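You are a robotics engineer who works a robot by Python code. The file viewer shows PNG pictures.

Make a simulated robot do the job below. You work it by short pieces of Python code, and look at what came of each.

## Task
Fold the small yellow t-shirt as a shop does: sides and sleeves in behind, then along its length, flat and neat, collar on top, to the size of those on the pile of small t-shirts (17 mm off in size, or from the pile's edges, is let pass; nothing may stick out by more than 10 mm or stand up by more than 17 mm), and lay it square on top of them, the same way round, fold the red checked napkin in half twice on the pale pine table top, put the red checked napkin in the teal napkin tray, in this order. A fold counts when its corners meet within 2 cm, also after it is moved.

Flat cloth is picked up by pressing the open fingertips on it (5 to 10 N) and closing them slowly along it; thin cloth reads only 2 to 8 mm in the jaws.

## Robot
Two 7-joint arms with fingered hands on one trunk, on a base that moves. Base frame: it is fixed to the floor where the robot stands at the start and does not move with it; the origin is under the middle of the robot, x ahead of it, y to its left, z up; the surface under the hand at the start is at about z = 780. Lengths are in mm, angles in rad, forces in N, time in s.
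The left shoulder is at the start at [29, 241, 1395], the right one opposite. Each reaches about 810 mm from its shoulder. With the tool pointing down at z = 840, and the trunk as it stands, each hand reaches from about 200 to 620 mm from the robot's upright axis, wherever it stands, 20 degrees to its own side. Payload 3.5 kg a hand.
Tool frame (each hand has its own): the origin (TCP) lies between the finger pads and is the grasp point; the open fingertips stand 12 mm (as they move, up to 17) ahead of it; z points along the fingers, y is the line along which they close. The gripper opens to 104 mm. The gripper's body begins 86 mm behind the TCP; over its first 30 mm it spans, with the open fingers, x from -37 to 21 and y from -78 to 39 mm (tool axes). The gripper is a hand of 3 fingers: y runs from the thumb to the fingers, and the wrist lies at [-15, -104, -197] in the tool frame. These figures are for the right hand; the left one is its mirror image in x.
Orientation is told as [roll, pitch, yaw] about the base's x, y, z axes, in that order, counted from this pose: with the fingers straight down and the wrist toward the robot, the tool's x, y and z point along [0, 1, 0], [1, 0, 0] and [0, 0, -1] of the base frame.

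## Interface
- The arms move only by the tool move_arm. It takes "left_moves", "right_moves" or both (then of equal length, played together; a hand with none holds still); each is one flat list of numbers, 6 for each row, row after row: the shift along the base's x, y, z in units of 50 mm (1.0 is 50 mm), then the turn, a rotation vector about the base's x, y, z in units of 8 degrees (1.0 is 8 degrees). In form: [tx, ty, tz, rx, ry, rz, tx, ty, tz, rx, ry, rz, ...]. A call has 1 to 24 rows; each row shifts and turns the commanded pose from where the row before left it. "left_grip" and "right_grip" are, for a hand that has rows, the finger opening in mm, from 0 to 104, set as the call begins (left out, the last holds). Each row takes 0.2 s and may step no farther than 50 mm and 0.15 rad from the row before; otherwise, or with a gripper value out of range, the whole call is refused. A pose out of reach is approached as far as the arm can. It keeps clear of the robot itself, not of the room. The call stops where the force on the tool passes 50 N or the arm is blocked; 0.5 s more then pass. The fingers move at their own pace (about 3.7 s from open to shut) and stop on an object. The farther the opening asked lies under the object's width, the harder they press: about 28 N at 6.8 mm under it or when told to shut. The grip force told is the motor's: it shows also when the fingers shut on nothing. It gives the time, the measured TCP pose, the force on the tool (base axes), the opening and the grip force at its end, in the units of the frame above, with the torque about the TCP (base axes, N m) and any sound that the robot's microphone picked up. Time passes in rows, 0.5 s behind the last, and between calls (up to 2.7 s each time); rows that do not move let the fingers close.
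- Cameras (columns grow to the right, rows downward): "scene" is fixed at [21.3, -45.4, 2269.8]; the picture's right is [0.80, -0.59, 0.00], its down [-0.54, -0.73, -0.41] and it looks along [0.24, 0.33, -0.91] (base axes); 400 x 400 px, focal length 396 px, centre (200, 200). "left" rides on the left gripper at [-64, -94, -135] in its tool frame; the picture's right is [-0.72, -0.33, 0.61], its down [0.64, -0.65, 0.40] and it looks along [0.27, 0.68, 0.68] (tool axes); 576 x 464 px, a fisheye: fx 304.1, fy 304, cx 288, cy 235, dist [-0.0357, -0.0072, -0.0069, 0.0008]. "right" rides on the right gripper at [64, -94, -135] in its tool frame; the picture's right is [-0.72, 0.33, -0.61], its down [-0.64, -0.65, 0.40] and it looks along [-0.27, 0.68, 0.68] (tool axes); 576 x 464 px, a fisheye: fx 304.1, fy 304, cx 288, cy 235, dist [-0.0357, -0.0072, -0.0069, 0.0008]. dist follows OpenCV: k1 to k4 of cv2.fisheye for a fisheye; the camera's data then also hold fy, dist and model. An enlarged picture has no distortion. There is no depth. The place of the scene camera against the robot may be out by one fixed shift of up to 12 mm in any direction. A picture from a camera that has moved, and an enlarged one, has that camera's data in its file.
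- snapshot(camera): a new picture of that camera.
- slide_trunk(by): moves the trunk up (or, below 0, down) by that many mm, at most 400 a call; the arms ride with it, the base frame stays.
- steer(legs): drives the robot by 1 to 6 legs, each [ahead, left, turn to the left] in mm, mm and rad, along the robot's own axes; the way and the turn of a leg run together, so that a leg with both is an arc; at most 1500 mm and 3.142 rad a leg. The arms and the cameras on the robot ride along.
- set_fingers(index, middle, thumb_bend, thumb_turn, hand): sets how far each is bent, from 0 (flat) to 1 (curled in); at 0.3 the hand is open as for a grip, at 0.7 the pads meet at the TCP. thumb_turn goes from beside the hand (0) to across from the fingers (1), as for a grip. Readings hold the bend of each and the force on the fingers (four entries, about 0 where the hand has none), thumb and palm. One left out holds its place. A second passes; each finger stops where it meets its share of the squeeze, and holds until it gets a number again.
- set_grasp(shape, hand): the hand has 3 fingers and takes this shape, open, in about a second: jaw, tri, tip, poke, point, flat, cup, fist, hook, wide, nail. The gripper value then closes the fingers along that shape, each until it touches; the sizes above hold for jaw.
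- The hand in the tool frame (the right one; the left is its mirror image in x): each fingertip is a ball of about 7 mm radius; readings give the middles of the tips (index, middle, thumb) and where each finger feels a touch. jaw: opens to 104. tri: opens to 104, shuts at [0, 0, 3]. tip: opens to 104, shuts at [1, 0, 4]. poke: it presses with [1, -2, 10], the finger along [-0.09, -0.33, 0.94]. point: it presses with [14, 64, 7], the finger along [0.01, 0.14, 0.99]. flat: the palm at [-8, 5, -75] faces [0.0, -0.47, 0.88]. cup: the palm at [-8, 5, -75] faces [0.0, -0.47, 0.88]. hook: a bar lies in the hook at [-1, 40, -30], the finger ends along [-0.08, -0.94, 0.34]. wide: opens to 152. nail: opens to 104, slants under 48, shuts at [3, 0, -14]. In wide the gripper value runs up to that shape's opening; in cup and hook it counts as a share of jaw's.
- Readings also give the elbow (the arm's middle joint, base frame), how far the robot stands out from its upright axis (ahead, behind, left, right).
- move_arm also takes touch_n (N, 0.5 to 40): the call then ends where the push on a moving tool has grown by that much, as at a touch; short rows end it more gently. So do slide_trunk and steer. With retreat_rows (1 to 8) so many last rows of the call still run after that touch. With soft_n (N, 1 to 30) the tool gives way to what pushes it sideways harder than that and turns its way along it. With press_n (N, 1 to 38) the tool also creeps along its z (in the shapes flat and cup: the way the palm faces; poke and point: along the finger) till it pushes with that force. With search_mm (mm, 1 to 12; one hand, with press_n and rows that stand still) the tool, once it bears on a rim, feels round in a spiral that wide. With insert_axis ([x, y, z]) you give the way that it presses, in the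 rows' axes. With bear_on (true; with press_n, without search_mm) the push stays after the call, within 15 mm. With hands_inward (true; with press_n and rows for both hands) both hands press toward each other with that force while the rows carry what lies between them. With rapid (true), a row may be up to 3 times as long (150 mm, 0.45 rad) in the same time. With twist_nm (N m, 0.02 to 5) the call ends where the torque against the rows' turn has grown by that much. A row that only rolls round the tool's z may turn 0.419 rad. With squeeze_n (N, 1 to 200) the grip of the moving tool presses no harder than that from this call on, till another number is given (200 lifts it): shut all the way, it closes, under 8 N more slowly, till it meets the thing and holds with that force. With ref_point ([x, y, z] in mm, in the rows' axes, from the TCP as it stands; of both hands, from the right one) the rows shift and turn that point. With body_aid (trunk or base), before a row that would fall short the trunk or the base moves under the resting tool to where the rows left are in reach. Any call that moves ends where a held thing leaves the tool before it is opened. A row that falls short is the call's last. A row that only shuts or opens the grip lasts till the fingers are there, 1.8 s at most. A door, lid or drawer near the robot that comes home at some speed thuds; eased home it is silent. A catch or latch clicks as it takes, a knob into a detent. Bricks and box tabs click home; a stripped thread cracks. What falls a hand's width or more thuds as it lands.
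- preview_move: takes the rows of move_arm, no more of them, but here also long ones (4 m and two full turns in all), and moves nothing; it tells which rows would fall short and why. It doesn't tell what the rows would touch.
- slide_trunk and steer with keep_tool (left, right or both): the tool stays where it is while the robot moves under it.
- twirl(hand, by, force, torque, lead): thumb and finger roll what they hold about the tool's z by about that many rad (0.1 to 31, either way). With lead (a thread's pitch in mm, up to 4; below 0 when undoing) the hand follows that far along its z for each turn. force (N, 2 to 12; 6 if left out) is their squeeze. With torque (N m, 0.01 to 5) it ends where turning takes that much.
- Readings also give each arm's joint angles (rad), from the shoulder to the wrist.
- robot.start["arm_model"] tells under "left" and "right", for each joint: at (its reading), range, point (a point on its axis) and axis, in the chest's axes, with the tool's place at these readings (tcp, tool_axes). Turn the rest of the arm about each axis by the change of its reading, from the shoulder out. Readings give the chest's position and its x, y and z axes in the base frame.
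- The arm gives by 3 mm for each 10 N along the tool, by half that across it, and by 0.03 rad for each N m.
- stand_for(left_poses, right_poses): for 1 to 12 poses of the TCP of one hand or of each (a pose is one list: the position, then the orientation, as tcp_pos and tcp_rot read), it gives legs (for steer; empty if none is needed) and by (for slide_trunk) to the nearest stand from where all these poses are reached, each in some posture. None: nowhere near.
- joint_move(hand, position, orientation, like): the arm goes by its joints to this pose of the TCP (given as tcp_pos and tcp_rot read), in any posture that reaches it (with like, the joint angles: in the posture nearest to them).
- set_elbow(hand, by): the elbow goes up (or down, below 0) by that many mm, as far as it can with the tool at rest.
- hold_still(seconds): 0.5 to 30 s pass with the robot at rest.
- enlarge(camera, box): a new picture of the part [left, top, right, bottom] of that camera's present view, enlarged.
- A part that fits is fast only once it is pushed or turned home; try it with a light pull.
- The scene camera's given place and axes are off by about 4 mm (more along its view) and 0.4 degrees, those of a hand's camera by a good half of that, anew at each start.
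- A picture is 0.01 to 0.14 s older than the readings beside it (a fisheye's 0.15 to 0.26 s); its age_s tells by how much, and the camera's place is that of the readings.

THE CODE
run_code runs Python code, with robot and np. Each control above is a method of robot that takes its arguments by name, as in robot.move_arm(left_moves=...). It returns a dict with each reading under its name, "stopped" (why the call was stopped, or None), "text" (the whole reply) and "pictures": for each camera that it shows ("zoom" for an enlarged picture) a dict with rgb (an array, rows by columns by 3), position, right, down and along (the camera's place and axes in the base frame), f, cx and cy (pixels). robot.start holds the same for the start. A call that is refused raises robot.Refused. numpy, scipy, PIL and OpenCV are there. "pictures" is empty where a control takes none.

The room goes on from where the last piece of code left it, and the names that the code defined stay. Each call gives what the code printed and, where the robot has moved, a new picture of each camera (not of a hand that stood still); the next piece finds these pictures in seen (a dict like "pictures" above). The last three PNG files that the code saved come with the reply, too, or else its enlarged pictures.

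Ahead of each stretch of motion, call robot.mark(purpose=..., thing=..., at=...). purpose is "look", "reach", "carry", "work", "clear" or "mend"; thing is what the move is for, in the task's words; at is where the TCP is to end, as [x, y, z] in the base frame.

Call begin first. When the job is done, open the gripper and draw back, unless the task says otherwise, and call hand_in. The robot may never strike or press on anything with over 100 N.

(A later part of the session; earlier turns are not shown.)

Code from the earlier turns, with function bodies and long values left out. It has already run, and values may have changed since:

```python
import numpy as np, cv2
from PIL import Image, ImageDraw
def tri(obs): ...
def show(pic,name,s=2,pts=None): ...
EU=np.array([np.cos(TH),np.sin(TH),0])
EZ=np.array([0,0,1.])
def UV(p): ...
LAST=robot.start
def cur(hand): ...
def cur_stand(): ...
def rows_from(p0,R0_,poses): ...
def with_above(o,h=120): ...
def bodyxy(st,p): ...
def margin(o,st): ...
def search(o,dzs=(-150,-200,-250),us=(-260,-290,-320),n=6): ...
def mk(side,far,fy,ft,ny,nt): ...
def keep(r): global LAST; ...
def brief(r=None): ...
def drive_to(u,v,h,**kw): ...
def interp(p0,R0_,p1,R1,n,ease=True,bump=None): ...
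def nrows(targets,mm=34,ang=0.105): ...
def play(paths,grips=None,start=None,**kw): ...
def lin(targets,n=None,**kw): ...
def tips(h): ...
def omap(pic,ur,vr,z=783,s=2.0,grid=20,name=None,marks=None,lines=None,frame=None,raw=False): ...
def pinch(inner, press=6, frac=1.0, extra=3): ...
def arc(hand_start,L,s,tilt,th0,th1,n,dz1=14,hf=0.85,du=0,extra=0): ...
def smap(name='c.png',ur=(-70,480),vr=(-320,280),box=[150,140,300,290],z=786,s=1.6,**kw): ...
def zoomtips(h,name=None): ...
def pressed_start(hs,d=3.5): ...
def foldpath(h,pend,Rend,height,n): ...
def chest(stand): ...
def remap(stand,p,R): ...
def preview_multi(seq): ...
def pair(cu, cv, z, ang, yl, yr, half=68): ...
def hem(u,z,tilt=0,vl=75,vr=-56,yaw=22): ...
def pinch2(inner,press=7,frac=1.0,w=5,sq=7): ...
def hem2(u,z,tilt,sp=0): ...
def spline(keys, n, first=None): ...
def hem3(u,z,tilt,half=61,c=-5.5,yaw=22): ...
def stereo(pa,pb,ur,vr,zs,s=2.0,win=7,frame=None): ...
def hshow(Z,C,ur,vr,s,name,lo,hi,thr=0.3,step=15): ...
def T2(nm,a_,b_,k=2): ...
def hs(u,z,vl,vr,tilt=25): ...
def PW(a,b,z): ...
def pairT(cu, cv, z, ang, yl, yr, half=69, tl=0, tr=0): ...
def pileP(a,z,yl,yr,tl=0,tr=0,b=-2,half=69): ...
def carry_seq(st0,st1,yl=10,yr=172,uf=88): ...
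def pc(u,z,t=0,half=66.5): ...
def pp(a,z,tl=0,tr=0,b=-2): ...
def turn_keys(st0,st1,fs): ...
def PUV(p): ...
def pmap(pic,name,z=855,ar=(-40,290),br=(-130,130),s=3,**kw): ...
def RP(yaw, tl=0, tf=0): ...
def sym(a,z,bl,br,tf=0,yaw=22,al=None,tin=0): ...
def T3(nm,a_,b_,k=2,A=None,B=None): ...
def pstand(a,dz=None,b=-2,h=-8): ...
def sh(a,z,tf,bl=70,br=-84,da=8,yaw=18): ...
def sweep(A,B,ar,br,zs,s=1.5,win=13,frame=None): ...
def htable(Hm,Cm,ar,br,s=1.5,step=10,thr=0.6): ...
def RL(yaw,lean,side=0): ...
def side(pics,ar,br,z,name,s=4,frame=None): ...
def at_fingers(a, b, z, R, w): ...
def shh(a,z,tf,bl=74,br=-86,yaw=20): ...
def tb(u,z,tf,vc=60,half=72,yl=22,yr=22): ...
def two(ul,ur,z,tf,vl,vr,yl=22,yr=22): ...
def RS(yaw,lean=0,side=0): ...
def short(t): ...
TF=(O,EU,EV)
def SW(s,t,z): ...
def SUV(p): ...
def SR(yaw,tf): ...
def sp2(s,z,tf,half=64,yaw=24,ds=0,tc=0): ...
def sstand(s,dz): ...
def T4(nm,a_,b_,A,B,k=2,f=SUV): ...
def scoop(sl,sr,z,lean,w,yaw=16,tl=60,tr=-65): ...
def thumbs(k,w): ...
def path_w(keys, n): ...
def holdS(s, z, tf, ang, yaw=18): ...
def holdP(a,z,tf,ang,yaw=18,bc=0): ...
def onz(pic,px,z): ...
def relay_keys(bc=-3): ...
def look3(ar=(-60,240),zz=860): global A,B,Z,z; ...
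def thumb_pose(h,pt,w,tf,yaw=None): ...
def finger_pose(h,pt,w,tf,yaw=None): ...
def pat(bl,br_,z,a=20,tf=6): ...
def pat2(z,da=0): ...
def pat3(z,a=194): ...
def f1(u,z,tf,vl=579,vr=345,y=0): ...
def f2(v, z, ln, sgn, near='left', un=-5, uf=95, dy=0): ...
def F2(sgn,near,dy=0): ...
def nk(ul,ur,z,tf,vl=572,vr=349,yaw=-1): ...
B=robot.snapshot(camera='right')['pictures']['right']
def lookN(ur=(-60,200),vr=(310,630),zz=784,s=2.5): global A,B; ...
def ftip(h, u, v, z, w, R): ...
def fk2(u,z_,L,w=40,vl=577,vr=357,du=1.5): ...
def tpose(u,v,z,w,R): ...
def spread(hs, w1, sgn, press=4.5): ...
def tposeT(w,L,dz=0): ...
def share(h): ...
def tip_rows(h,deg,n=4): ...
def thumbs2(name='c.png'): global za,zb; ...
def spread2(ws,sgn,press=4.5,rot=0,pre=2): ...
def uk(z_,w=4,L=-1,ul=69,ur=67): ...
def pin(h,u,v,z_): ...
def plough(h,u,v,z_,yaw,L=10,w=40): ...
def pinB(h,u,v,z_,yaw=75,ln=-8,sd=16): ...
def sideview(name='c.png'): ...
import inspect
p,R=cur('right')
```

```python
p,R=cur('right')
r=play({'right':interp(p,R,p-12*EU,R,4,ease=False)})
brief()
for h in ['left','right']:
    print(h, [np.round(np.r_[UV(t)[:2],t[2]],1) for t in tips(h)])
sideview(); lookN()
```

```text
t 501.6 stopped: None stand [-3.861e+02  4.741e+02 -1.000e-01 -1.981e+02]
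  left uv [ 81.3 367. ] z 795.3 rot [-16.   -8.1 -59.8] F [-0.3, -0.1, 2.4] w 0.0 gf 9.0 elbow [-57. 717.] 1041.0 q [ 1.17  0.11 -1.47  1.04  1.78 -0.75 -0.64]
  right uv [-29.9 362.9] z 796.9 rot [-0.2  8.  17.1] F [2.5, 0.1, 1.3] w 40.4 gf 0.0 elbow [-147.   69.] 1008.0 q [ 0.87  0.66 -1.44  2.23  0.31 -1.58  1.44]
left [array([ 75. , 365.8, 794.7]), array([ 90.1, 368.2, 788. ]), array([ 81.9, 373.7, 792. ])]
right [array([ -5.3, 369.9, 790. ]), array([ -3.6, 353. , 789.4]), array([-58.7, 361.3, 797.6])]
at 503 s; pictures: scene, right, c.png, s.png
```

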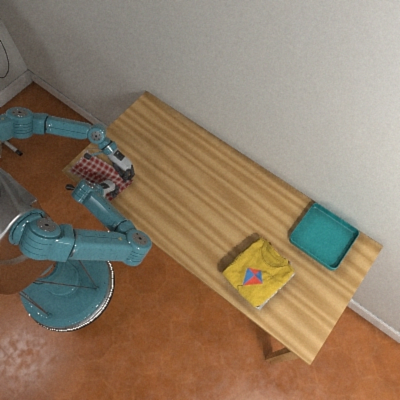

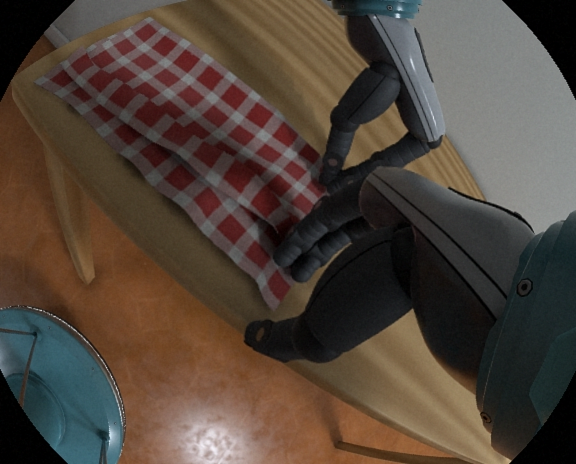

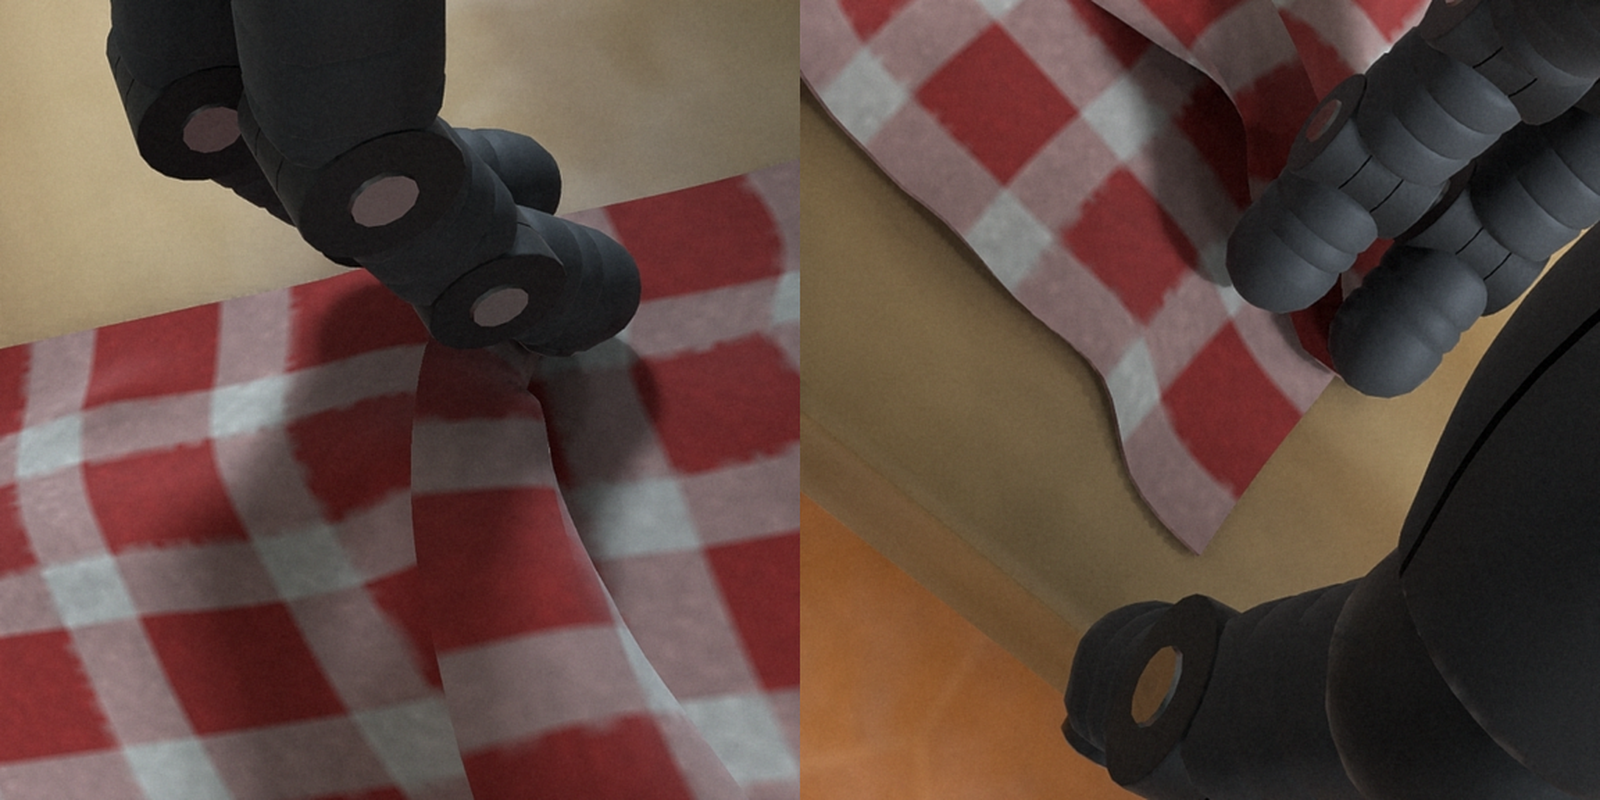

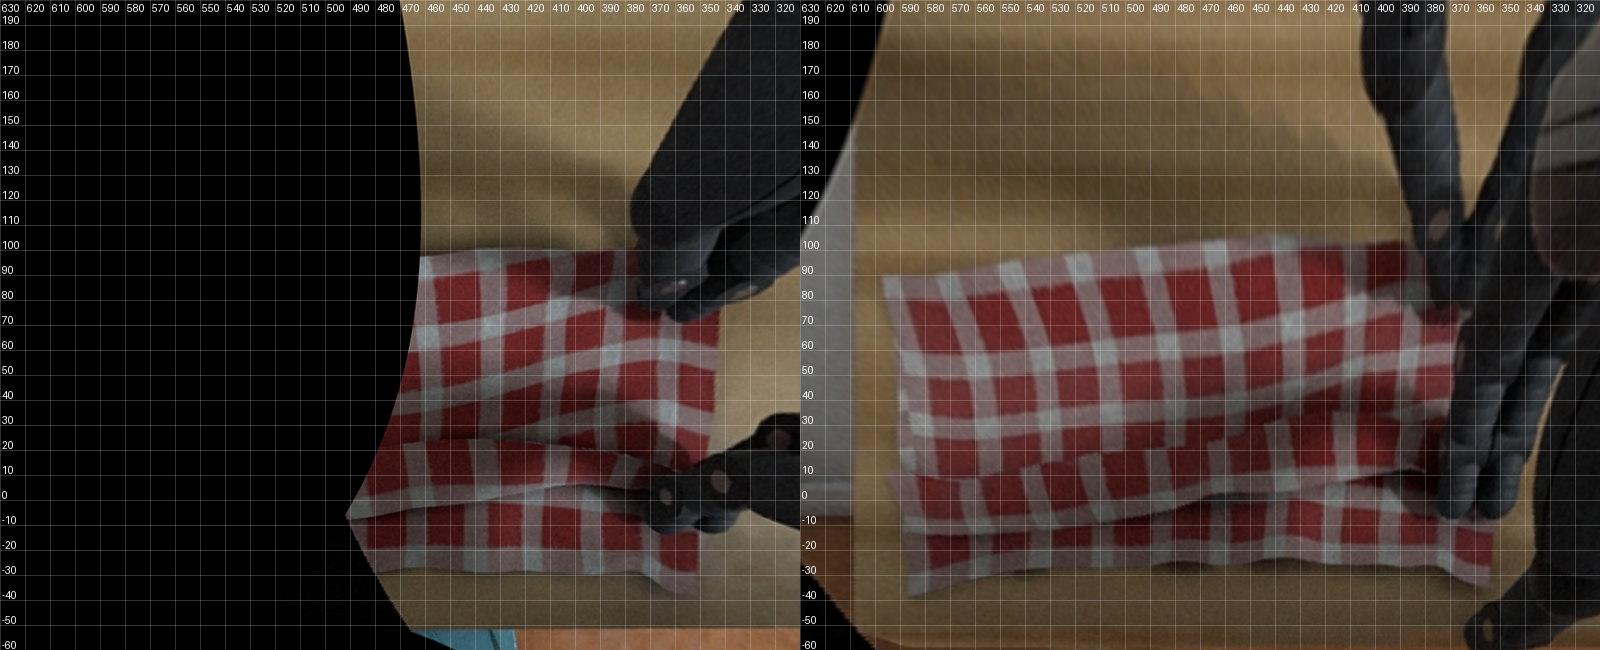

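```python
za=robot.enlarge(camera='left',box=[380,215,470,305])['pictures']['zoom']; zb=robot.enlarge(camera='right',box=[240,205,330,295])['pictures']['zoom']
def bright(im,g=0.6): return (255*(im/255.)**g).astype(np.uint8)
Image.fromarray(bright(np.hstack([za['rgb'],zb['rgb']]))).resize((1600,800),Image.LANCZOS).save('c.png')
A=robot.snapshot(camera='left')['pictures']['left']; show(A,'a.png',s=2)
print(LAST['text'])
```

```text
clock: 501.6
left_tcp_pos: [240.9, 743.0, 795.3]
left_tcp_rot: [-0.279, -0.141, -1.044]
left_contact_force: [-0.3, -0.1, 2.4]
left_moment: [0.02, -0.06, -0.03]
left_gripper_width: 0.0
left_grip_force: 9.0
left_shape: jaw
left_bend: [0.71, 0.72, 0.7, 1.0]
left_finger forces: [0.0, 0.0, 0.0, 0.0, 0.1, 0.0]
left_fingertips: [[-6.0, -0.6, 2.3], [10.5, 0.1, 4.7], [2.9, -6.7, 1.6]]
left_joint angles: [1.166, 0.106, -1.473, 1.045, 1.784, -0.749, -0.639]
left_elbow: [16.0, 1045.0, 1041.0]
right_tcp_pos: [134.6, 710.1, 796.9]
right_tcp_rot: [-0.003, 0.14, 0.298]
right_contact_force: [2.5, 0.1, 1.3]
right_moment: [0.0, 0.26, 0.07]
right_gripper_width: 40.4
right_grip_force: 0.0
right_shape: jaw
right_bend: [0.55, 0.54, 0.54, 1.0]
right_finger forces: [0.0, 0.0, 0.0, 0.0, 0.0, 0.0]
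right_fingertips: [[6.1, 25.5, 3.4], [-10.8, 26.7, 3.8], [-0.6, -28.7, 3.3]]
right_joint angles: [0.869, 0.663, -1.445, 2.231, 0.307, -1.578, 1.44]
right_elbow: [98.0, 396.0, 1008.0]
right joints allow a turn about the tool's z of: [0.524, -3.84]
trunk travel left (down, up): [-291.0, 463.0]
robot x, y, heading: [-238.3, 724.6, 0.261]
stands out: [560.0, 240.0, 310.0, 470.0]
chest position: [-193.3, 736.1, 1197.5]
chest axes: [[0.9575, 0.2555, -0.134], [-0.2578, 0.9662, -0.0001], [0.1295, 0.0346, 0.991]]
at 506 s; pictures: c.png, a.png
```

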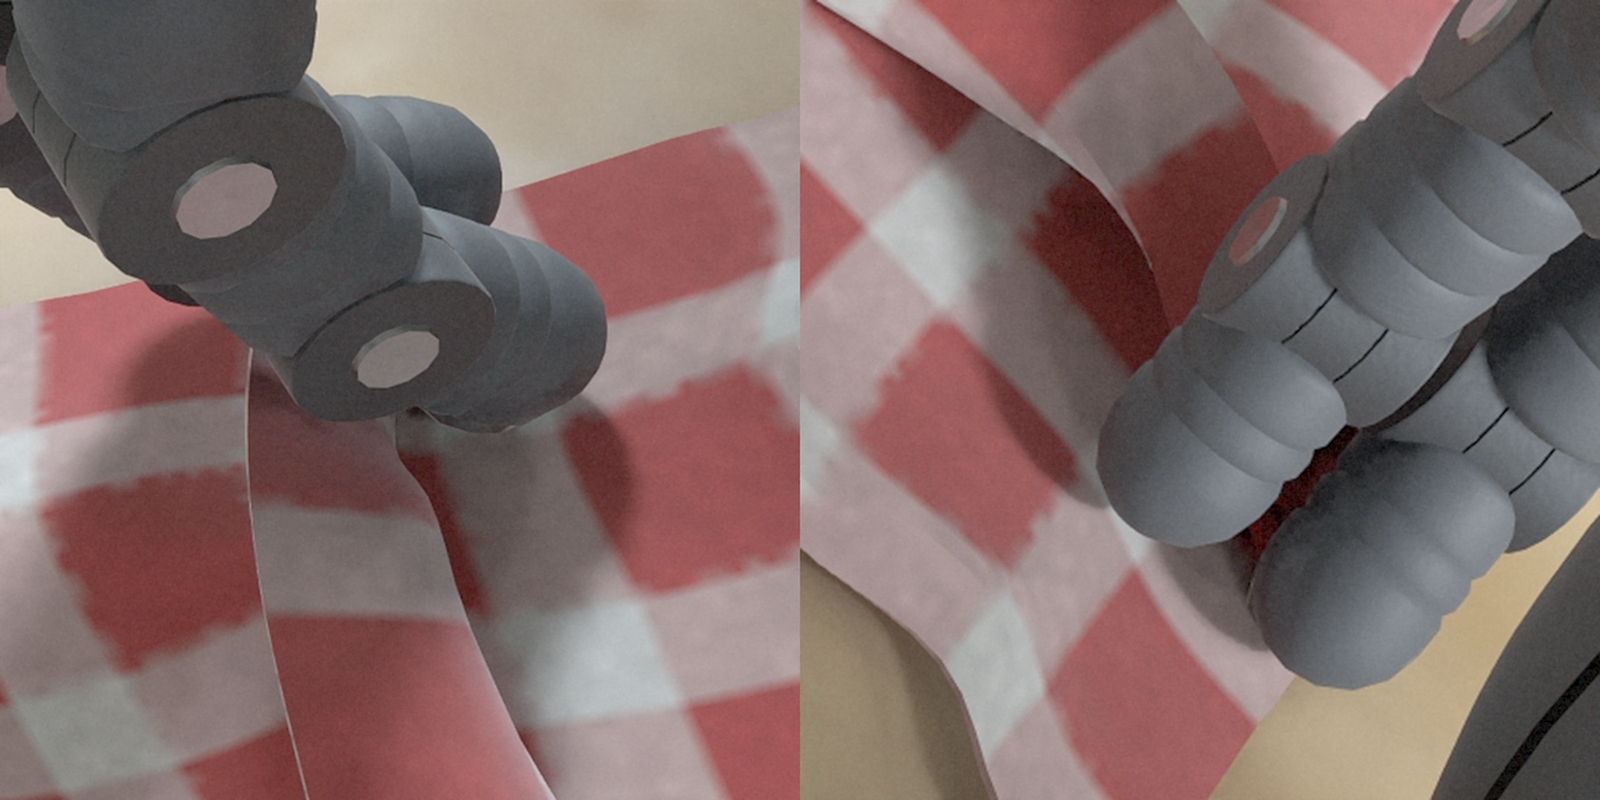

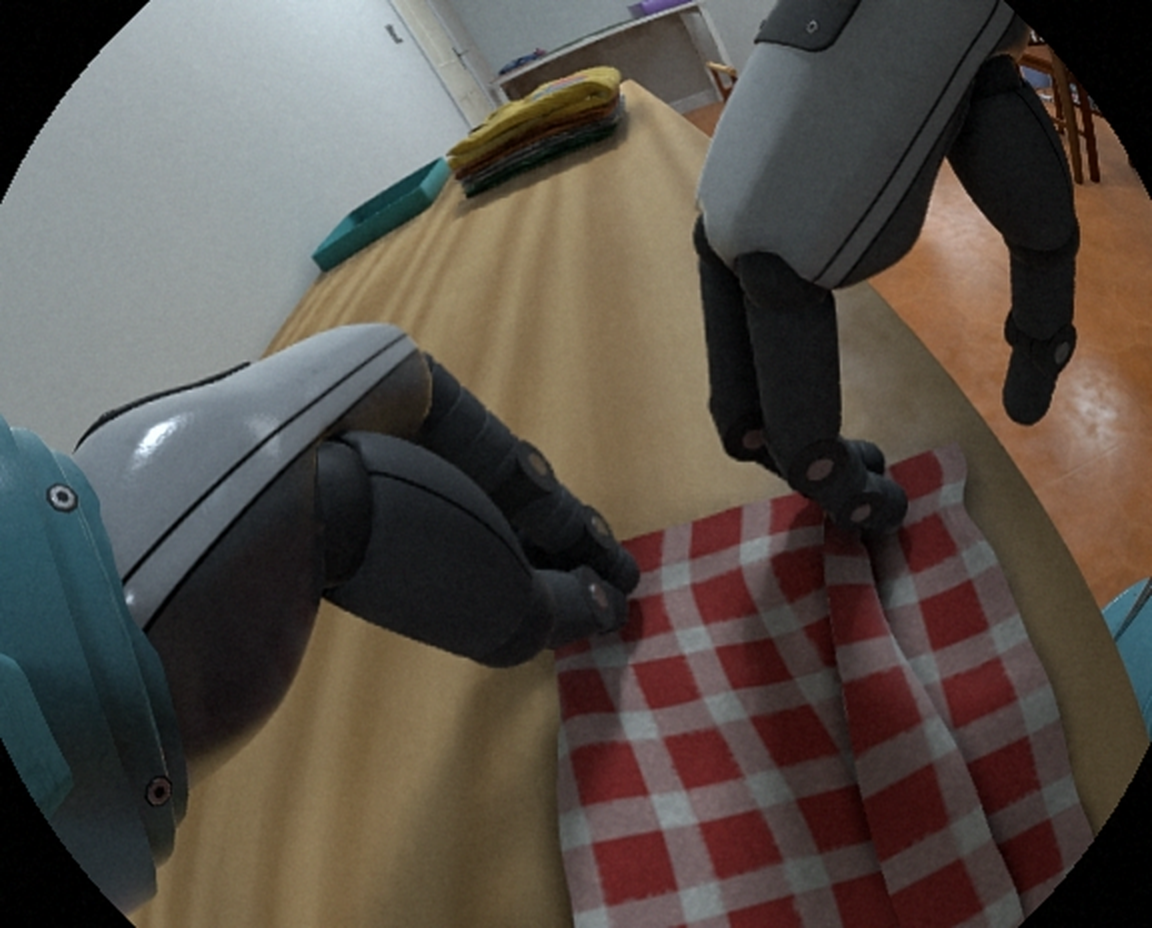

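```python
p,R=cur('right')
r=play({'right':interp(p,R,p-12*EU-0.4*EZ,R,4,ease=False)})
brief()
for h in ['left','right']:
    print(h, [np.round(np.r_[UV(t)[:2],t[2]],1) for t in tips(h)])
def sv2(bl=[390,215,490,315],br=[240,195,340,295]):
    za=robot.enlarge(camera='left',box=bl)['pictures']['zoom']; zb=robot.enlarge(camera='right',box=br)['pictures']['zoom']
    Image.fromarray(bright(np.hstack([za['rgb'],zb['rgb']]))).resize((1600,800),Image.LANCZOS).save('c.png')
sv2(); lookN()
```

```text
t 509.2 stopped: None stand [-3.861e+02  4.741e+02 -1.000e-01 -1.981e+02]
  left uv [ 81.3 367. ] z 795.3 rot [-16.   -8.1 -59.8] F [-0.7, -0.2, 2.4] w 0.0 gf 9.1 elbow [-57. 717.] 1041.0 q [ 1.17  0.11 -1.47  1.04  1.78 -0.75 -0.64]
  right uv [-41.9 362.9] z 796.5 rot [-0.2  8.1 17.1] F [1.3, 0.1, 0.5] w 40.8 gf 0.1 elbow [-151.   68.] 1005.0 q [ 0.85  0.67 -1.46  2.26  0.28 -1.6   1.46]
left [array([ 75. , 365.8, 794.7]), array([ 90.1, 368.2, 788. ]), array([ 81.9, 373.7, 792. ])]
right [array([-15.3, 369.5, 789.2]), array([-15.8, 353.8, 787.8]), array([-70.7, 361.3, 797.3])]
at 511 s; pictures: scene, right, c.png, s.png
```

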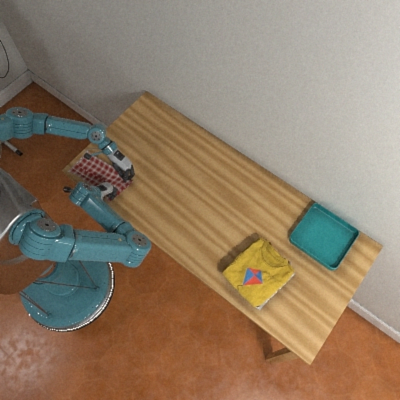

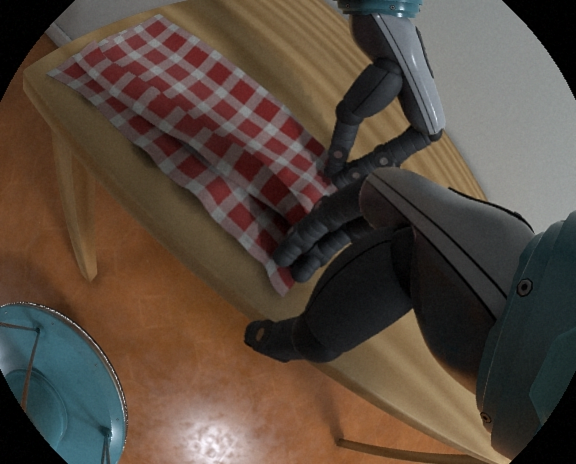

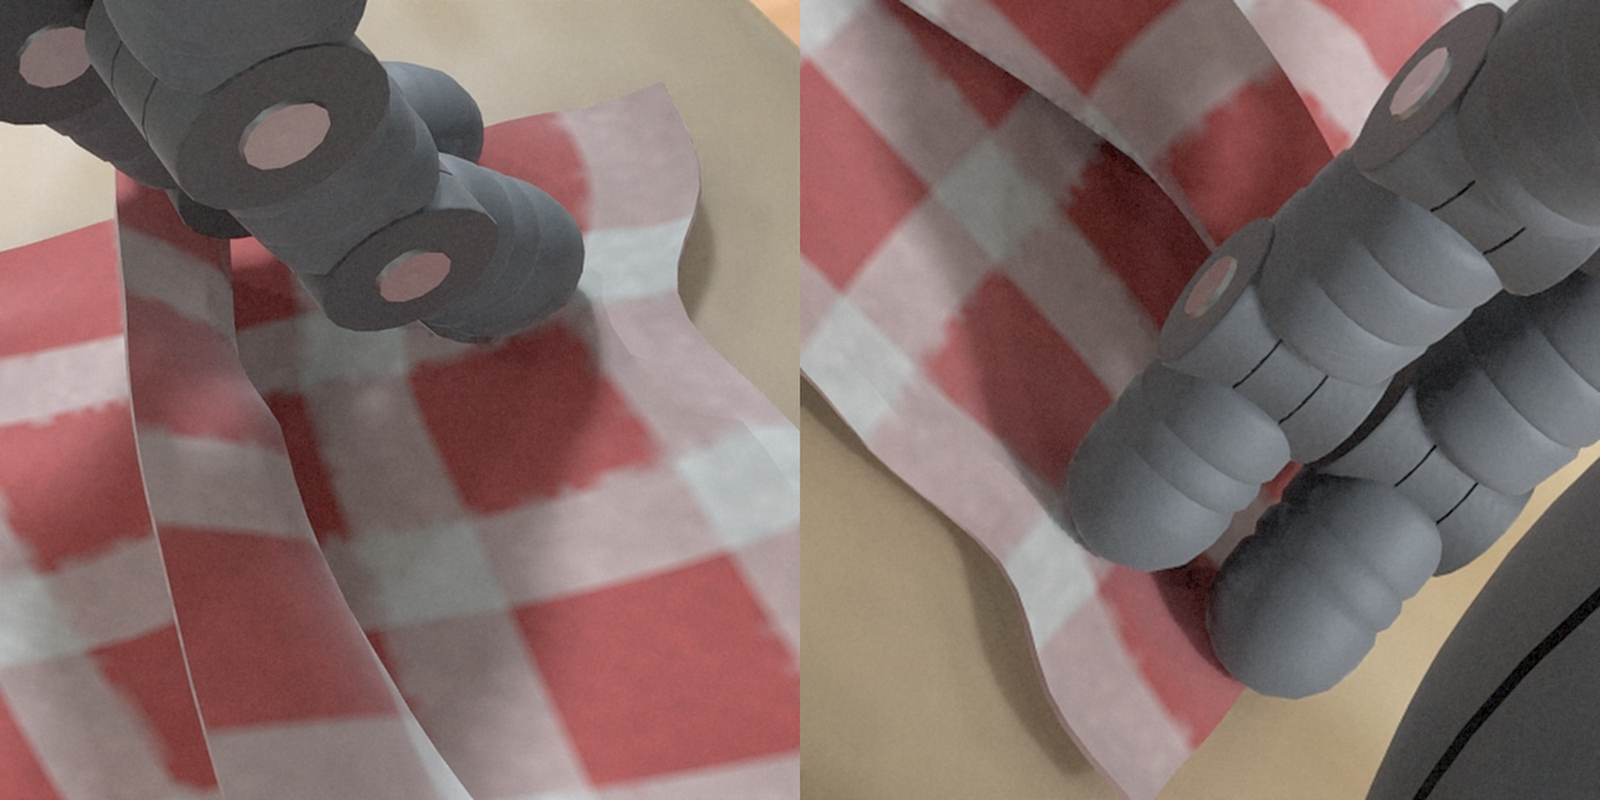

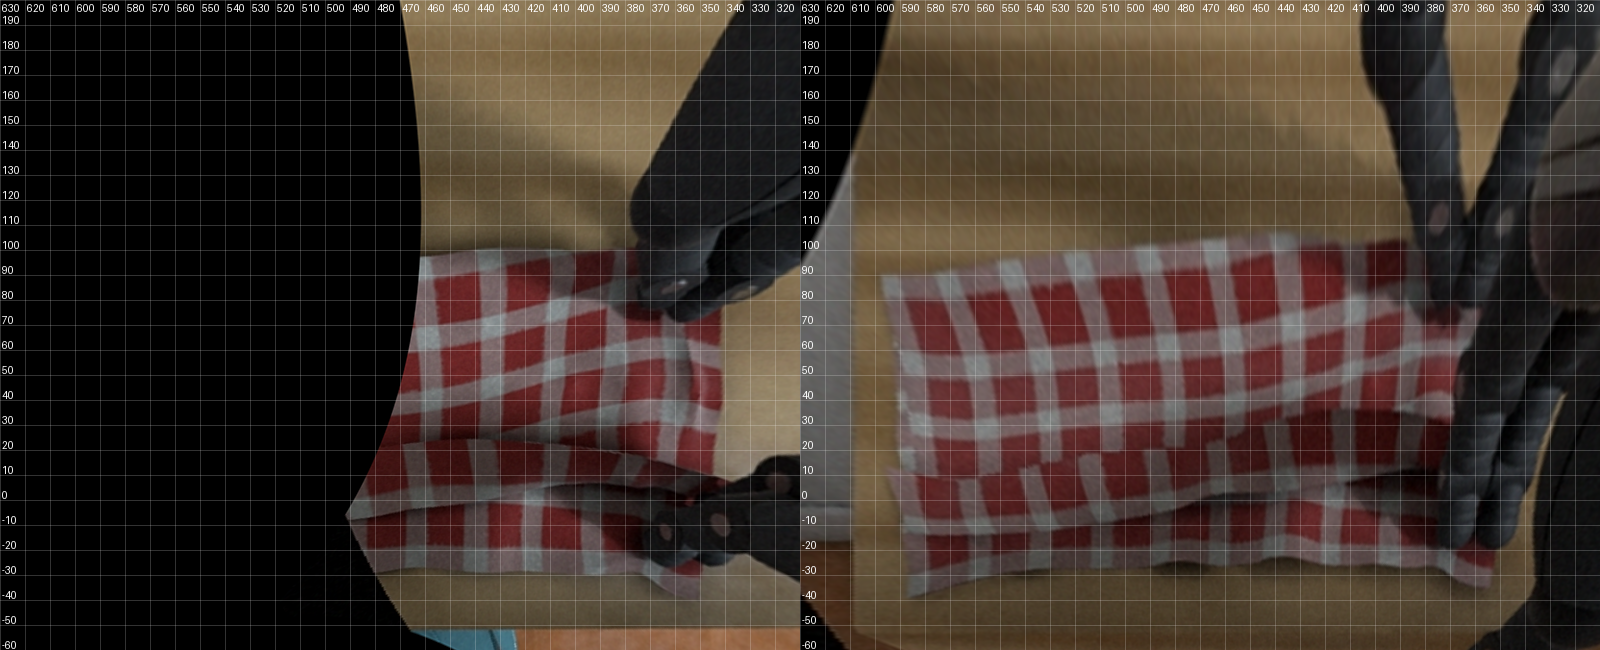

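```python
print('camL',UV(A['position']),A['position'][2],'camR',UV(B['position']),B['position'][2])
ims=[]
for zz in (784,792,800,808):
    a=omap(A,(-45,60),(330,500),z=zz,s=4.5,grid=10,frame=TF); b=omap(B,(-45,60),(330,500),z=zz,s=4.5,grid=10,frame=TF)
    ims.append(np.hstack([bright(np.array(a)),bright(np.array(b))]))
Image.fromarray(np.vstack(ims[:2])).save('a.png'); Image.fromarray(np.vstack(ims[2:])).save('b.png')
```

```text
camL [ 27.58190454 470.354907  ] 928.4 camR [-118.58137135  425.37817101] 943.0
at 511 s; pictures: a.png, b.png
```

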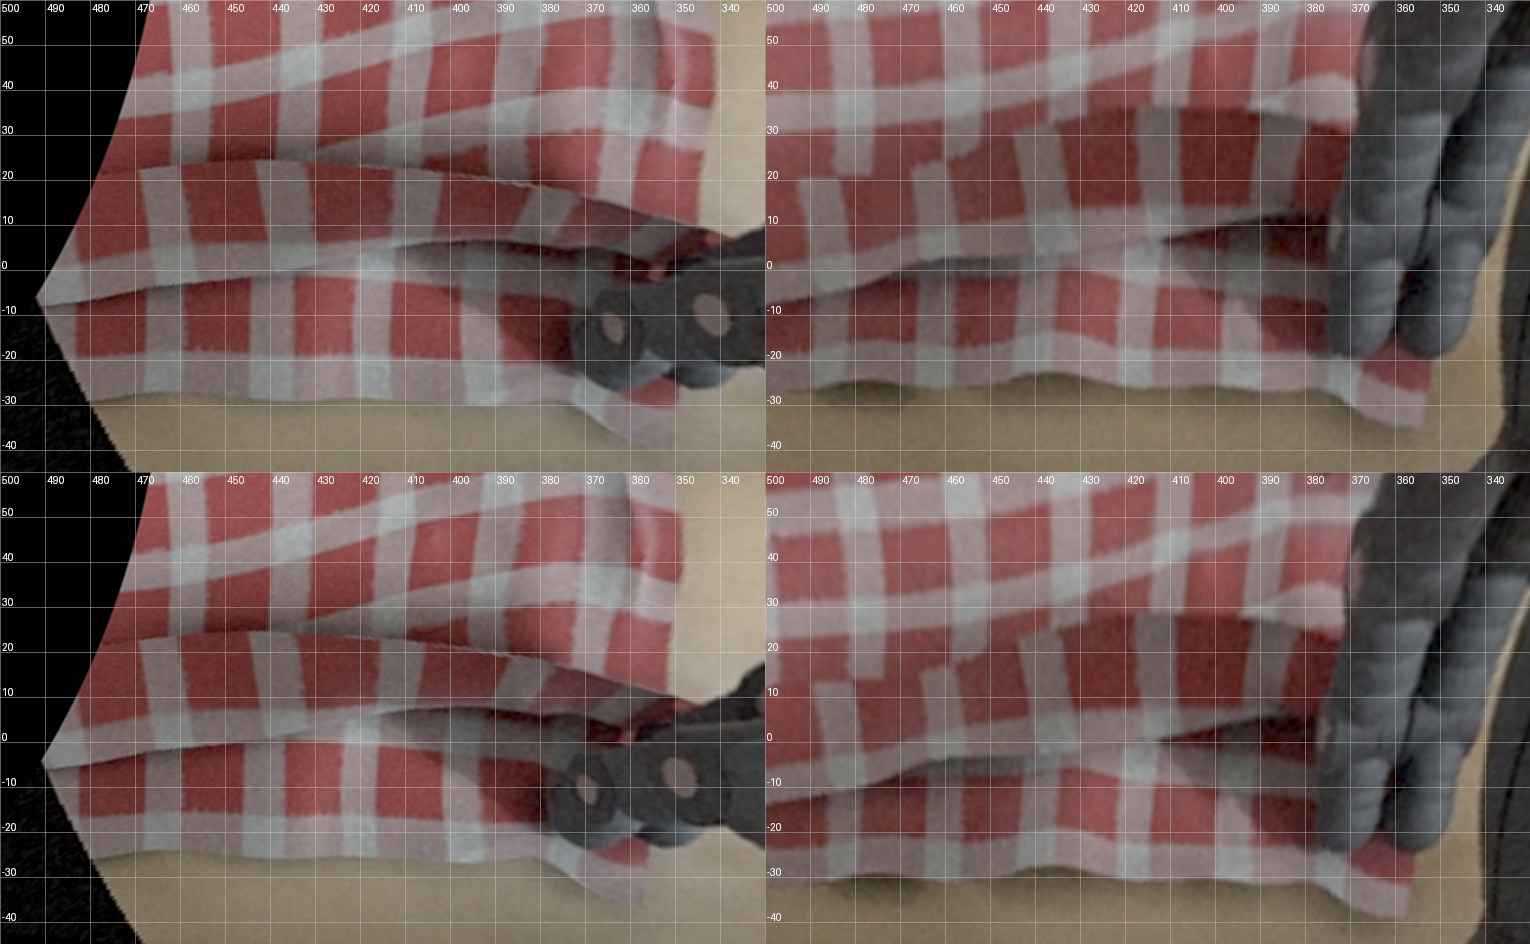

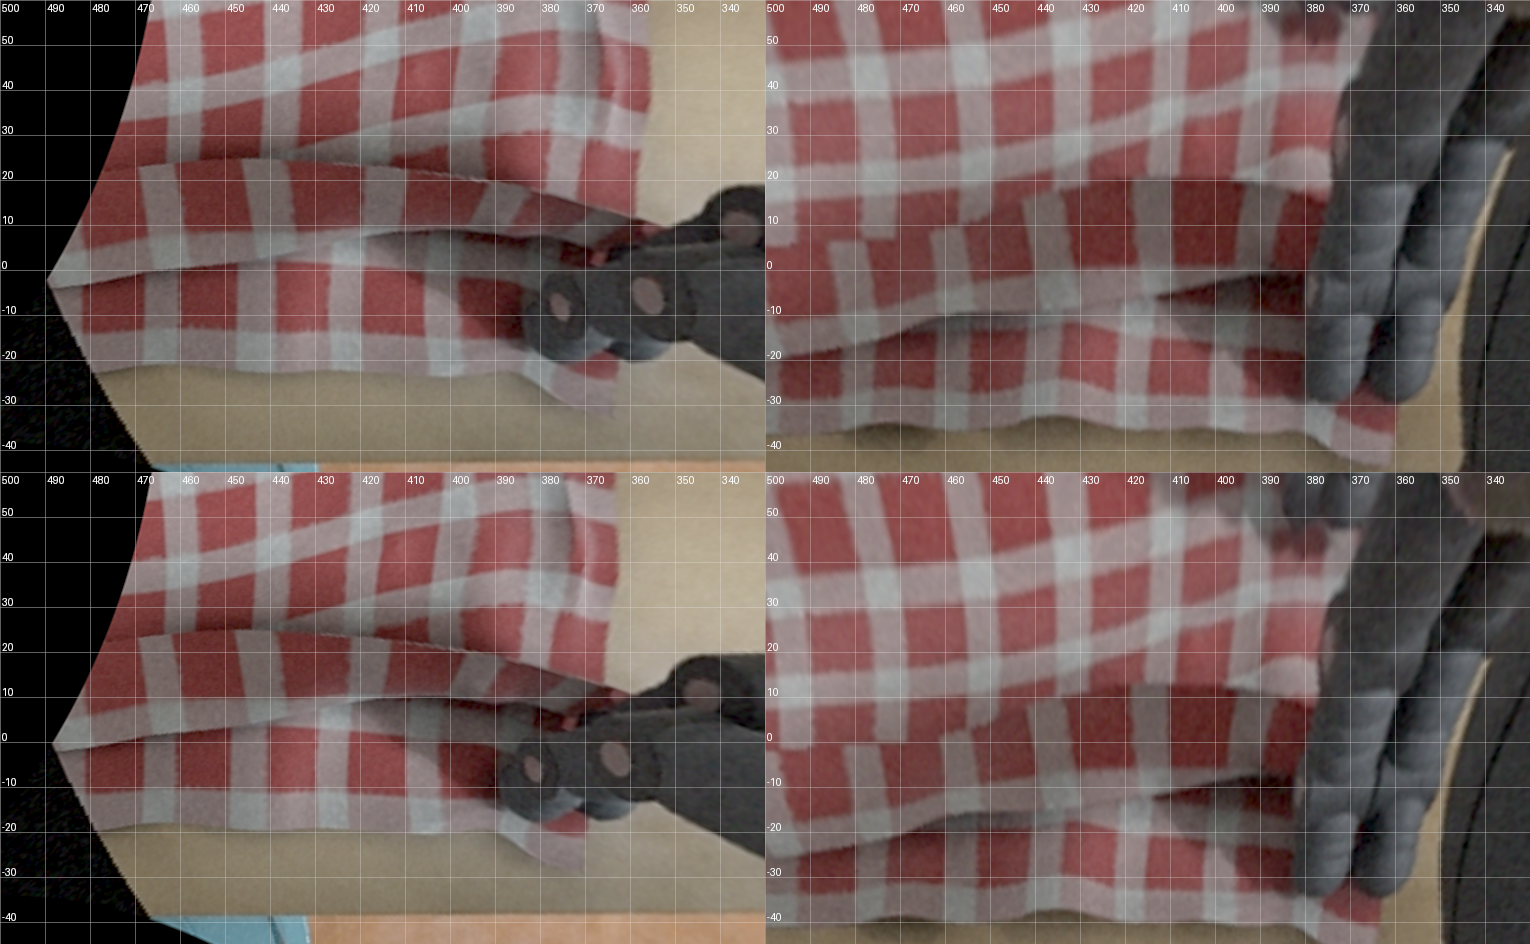

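```python
k1={'right':plough('right',-16,361.5,808,2,L=5,w=40)}
k2={'right':plough('right',4,362,820,2,L=2,w=40)}
k3={'right':plough('right',28,363,818,2,L=0,w=40)}
robot.mark(purpose='mend',thing='red checked napkin',at=[float(x) for x in k3['right'][0]])
r=play(spline([k1,k2,k3],8))
brief()
for h in ['left','right']:
    print(h, [np.round(np.r_[UV(t)[:2],t[2]],1) for t in tips(h)])
sv2([350,195,480,325],[200,200,350,350]); lookN()
```

```text
t 512.7 stopped: None stand [-3.861e+02  4.741e+02 -1.000e-01 -1.979e+02]
  left uv [ 81.4 367. ] z 795.3 rot [-16.   -8.1 -59.8] F [-0.4, -0.2, 2.4] w 0.0 gf 8.9 elbow [-58. 717.] 1042.0 q [ 1.17  0.11 -1.47  1.04  1.78 -0.75 -0.64]
  right uv [  0.9 364.2] z 821.9 rot [ 0.1  0.1 17.2] F [-0.2, -0.8, -0.2] w 40.8 gf 0.0 elbow [-141.   68.] 1015.0 q [ 0.9   0.67 -1.44  2.26  0.21 -1.58  1.44]
left [array([ 75.1, 365.8, 794.7]), array([ 90.2, 368.2, 788. ]), array([ 82. , 373.7, 792. ])]
right [array([ 28.3, 370.8, 818.5]), array([ 28. , 355.2, 816.8]), array([-27.7, 362.6, 818.7])]
at 514 s; pictures: scene, right, c.png, s.png
```

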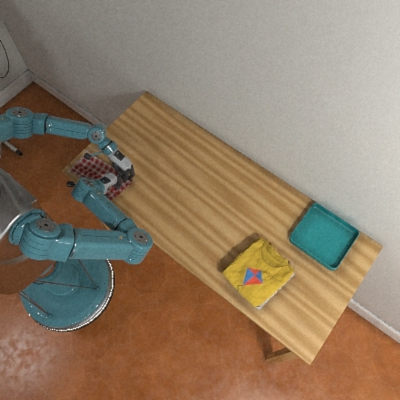

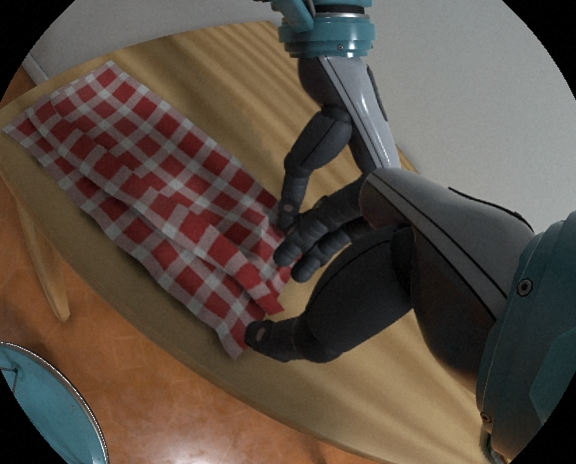

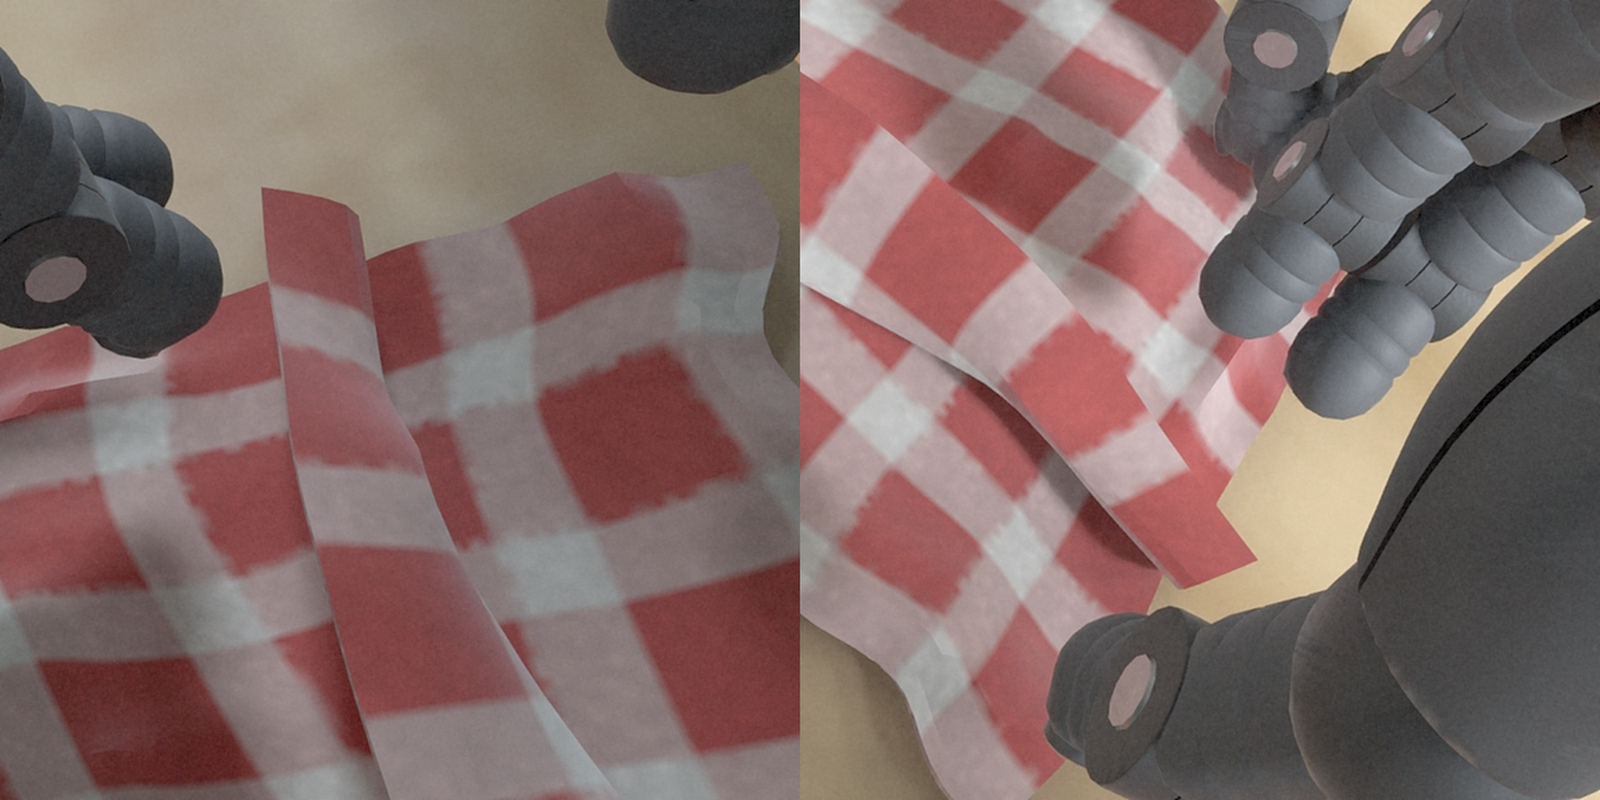

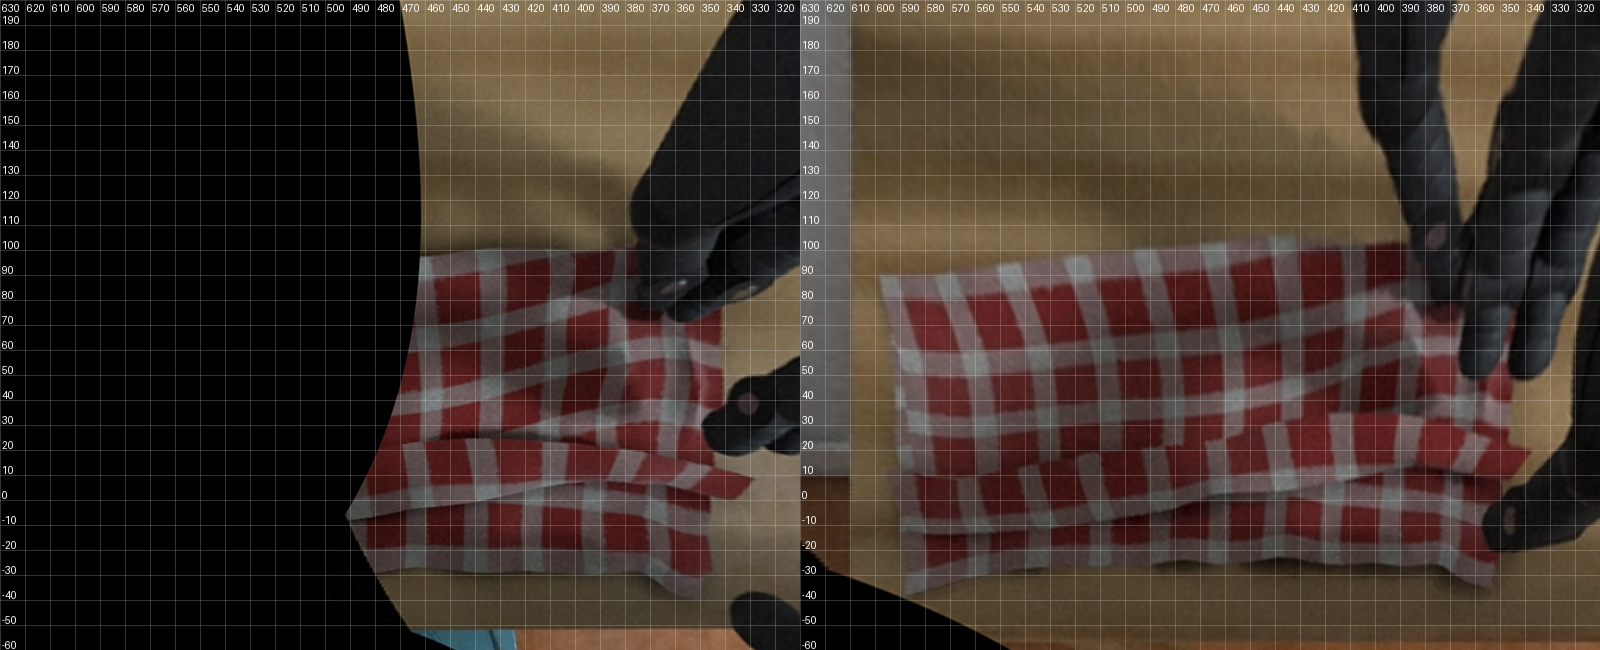

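```python
za=robot.enlarge(camera='left',box=[350,195,480,325])['pictures']['zoom']; zb=robot.enlarge(camera='right',box=[200,200,350,350])['pictures']['zoom']
print(za['rgb'].shape, zb['rgb'].shape)
ka=800/za['rgb'].shape[1]; kb=800/zb['rgb'].shape[1]
def TZ(nm,a,b):
    p,e=tri([(za,np.array(a)/ka),(zb,(np.array(b)-[800,0])/kb)]); print(nm,UV(p).round(1),round(p[2],1),np.round(e,1)); return p
TZ('corner',(262,187),(1257,560))
TZ('apex end',(355,210),(1183,588))
TZ('edge s1 r',(273,287),(1189,468))
TZ('edge s1 l',(277,330),(1160,422))
TZ('edge s2 r',(300,464),(1072,305))
TZ('edge s2 l',(316,543),(1030,257))
TZ('edge s3 r',(365,716),(930,175))
TZ('lower corner',(748,163),(990,830))
```

```text
(576, 576, 3) (576, 576, 3)
corner [ 10.2 343.7] 798.9 [0.7 0.7]
apex end [  1.7 350.1] 796.2 [1.1 1.1]
edge s1 r [ 14.2 358.9] 798.9 [0.4 0.4]
edge s1 l [ 15.8 366.1] 800.2 [0.4 0.4]
edge s2 r [ 19.3 385.3] 802.5 [0.6 0.6]
edge s2 l [ 20.9 393.5] 801.9 [0.4 0.4]
edge s3 r [ 22.7 409.7] 798.9 [0.5 0.5]
lower corner [-36.1 357.4] 791.8 [0.5 0.5]
at 516 s; pictures: 1023_zoom.png, 1024_zoom.png
```

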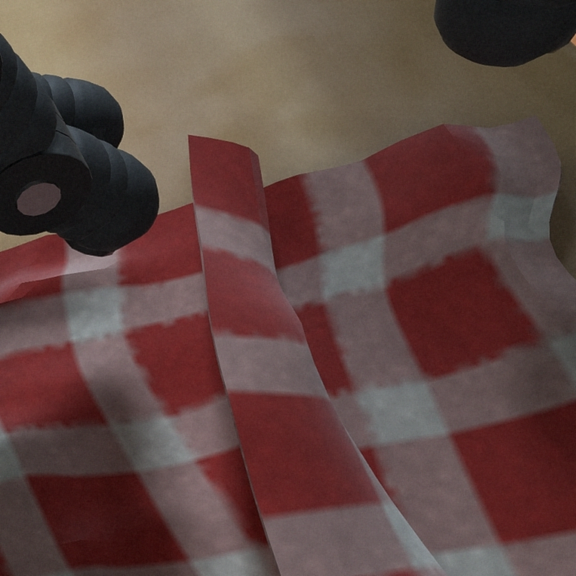

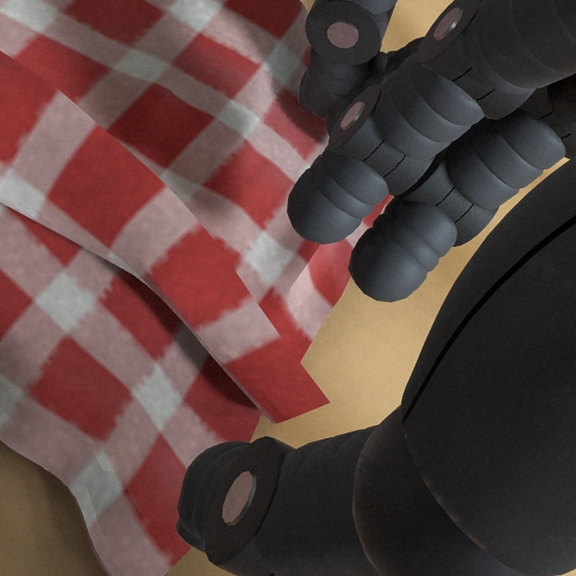

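```python
k1={'right':plough('right',31,363,800,2,L=4,w=30)}
k2={'right':plough('right',29,363,792,2,L=7,w=30)}
k3={'right':plough('right',15,363,791.5,2,L=8,w=30)}
robot.mark(purpose='mend',thing='red checked napkin',at=[float(x) for x in k3['right'][0]])
pa=spline([k1,k2],6); pa['right']+=interp(*k2['right'],*k3['right'],4)
r=play(pa,grips={'right':30})
brief()
for h in ['left','right']:
    print(h, [np.round(np.r_[UV(t)[:2],t[2]],1) for t in tips(h)])
sv2([350,195,480,325],[200,200,350,350]); lookN()
```

```text
t 518.7 stopped: None stand [-3.861e+02  4.741e+02 -1.000e-01 -1.988e+02]
  left uv [ 81.4 366.9] z 795.3 rot [-16.   -8.2 -59.8] F [-0.6, 0.1, 2.7] w 0.0 gf 9.0 elbow [-57. 717.] 1041.0 q [ 1.17  0.11 -1.47  1.05  1.78 -0.75 -0.64]
  right uv [ -6.2 364.6] z 798.7 rot [-0.1  7.4 17.1] F [2.0, -0.5, -0.1] w 30.2 gf 0.1 elbow [-137.   73.] 1014.0 q [ 0.92  0.65 -1.44  2.17  0.35 -1.54  1.42]
left [array([ 75.1, 365.7, 794.7]), array([ 90.2, 368. , 788. ]), array([ 82. , 373.6, 792. ])]
right [array([ 15.6, 370.9, 791.7]), array([ 15.4, 353.8, 791.7]), array([-28.7, 363.8, 798.6])]
at 520 s; pictures: scene, right, c.png, s.png
```

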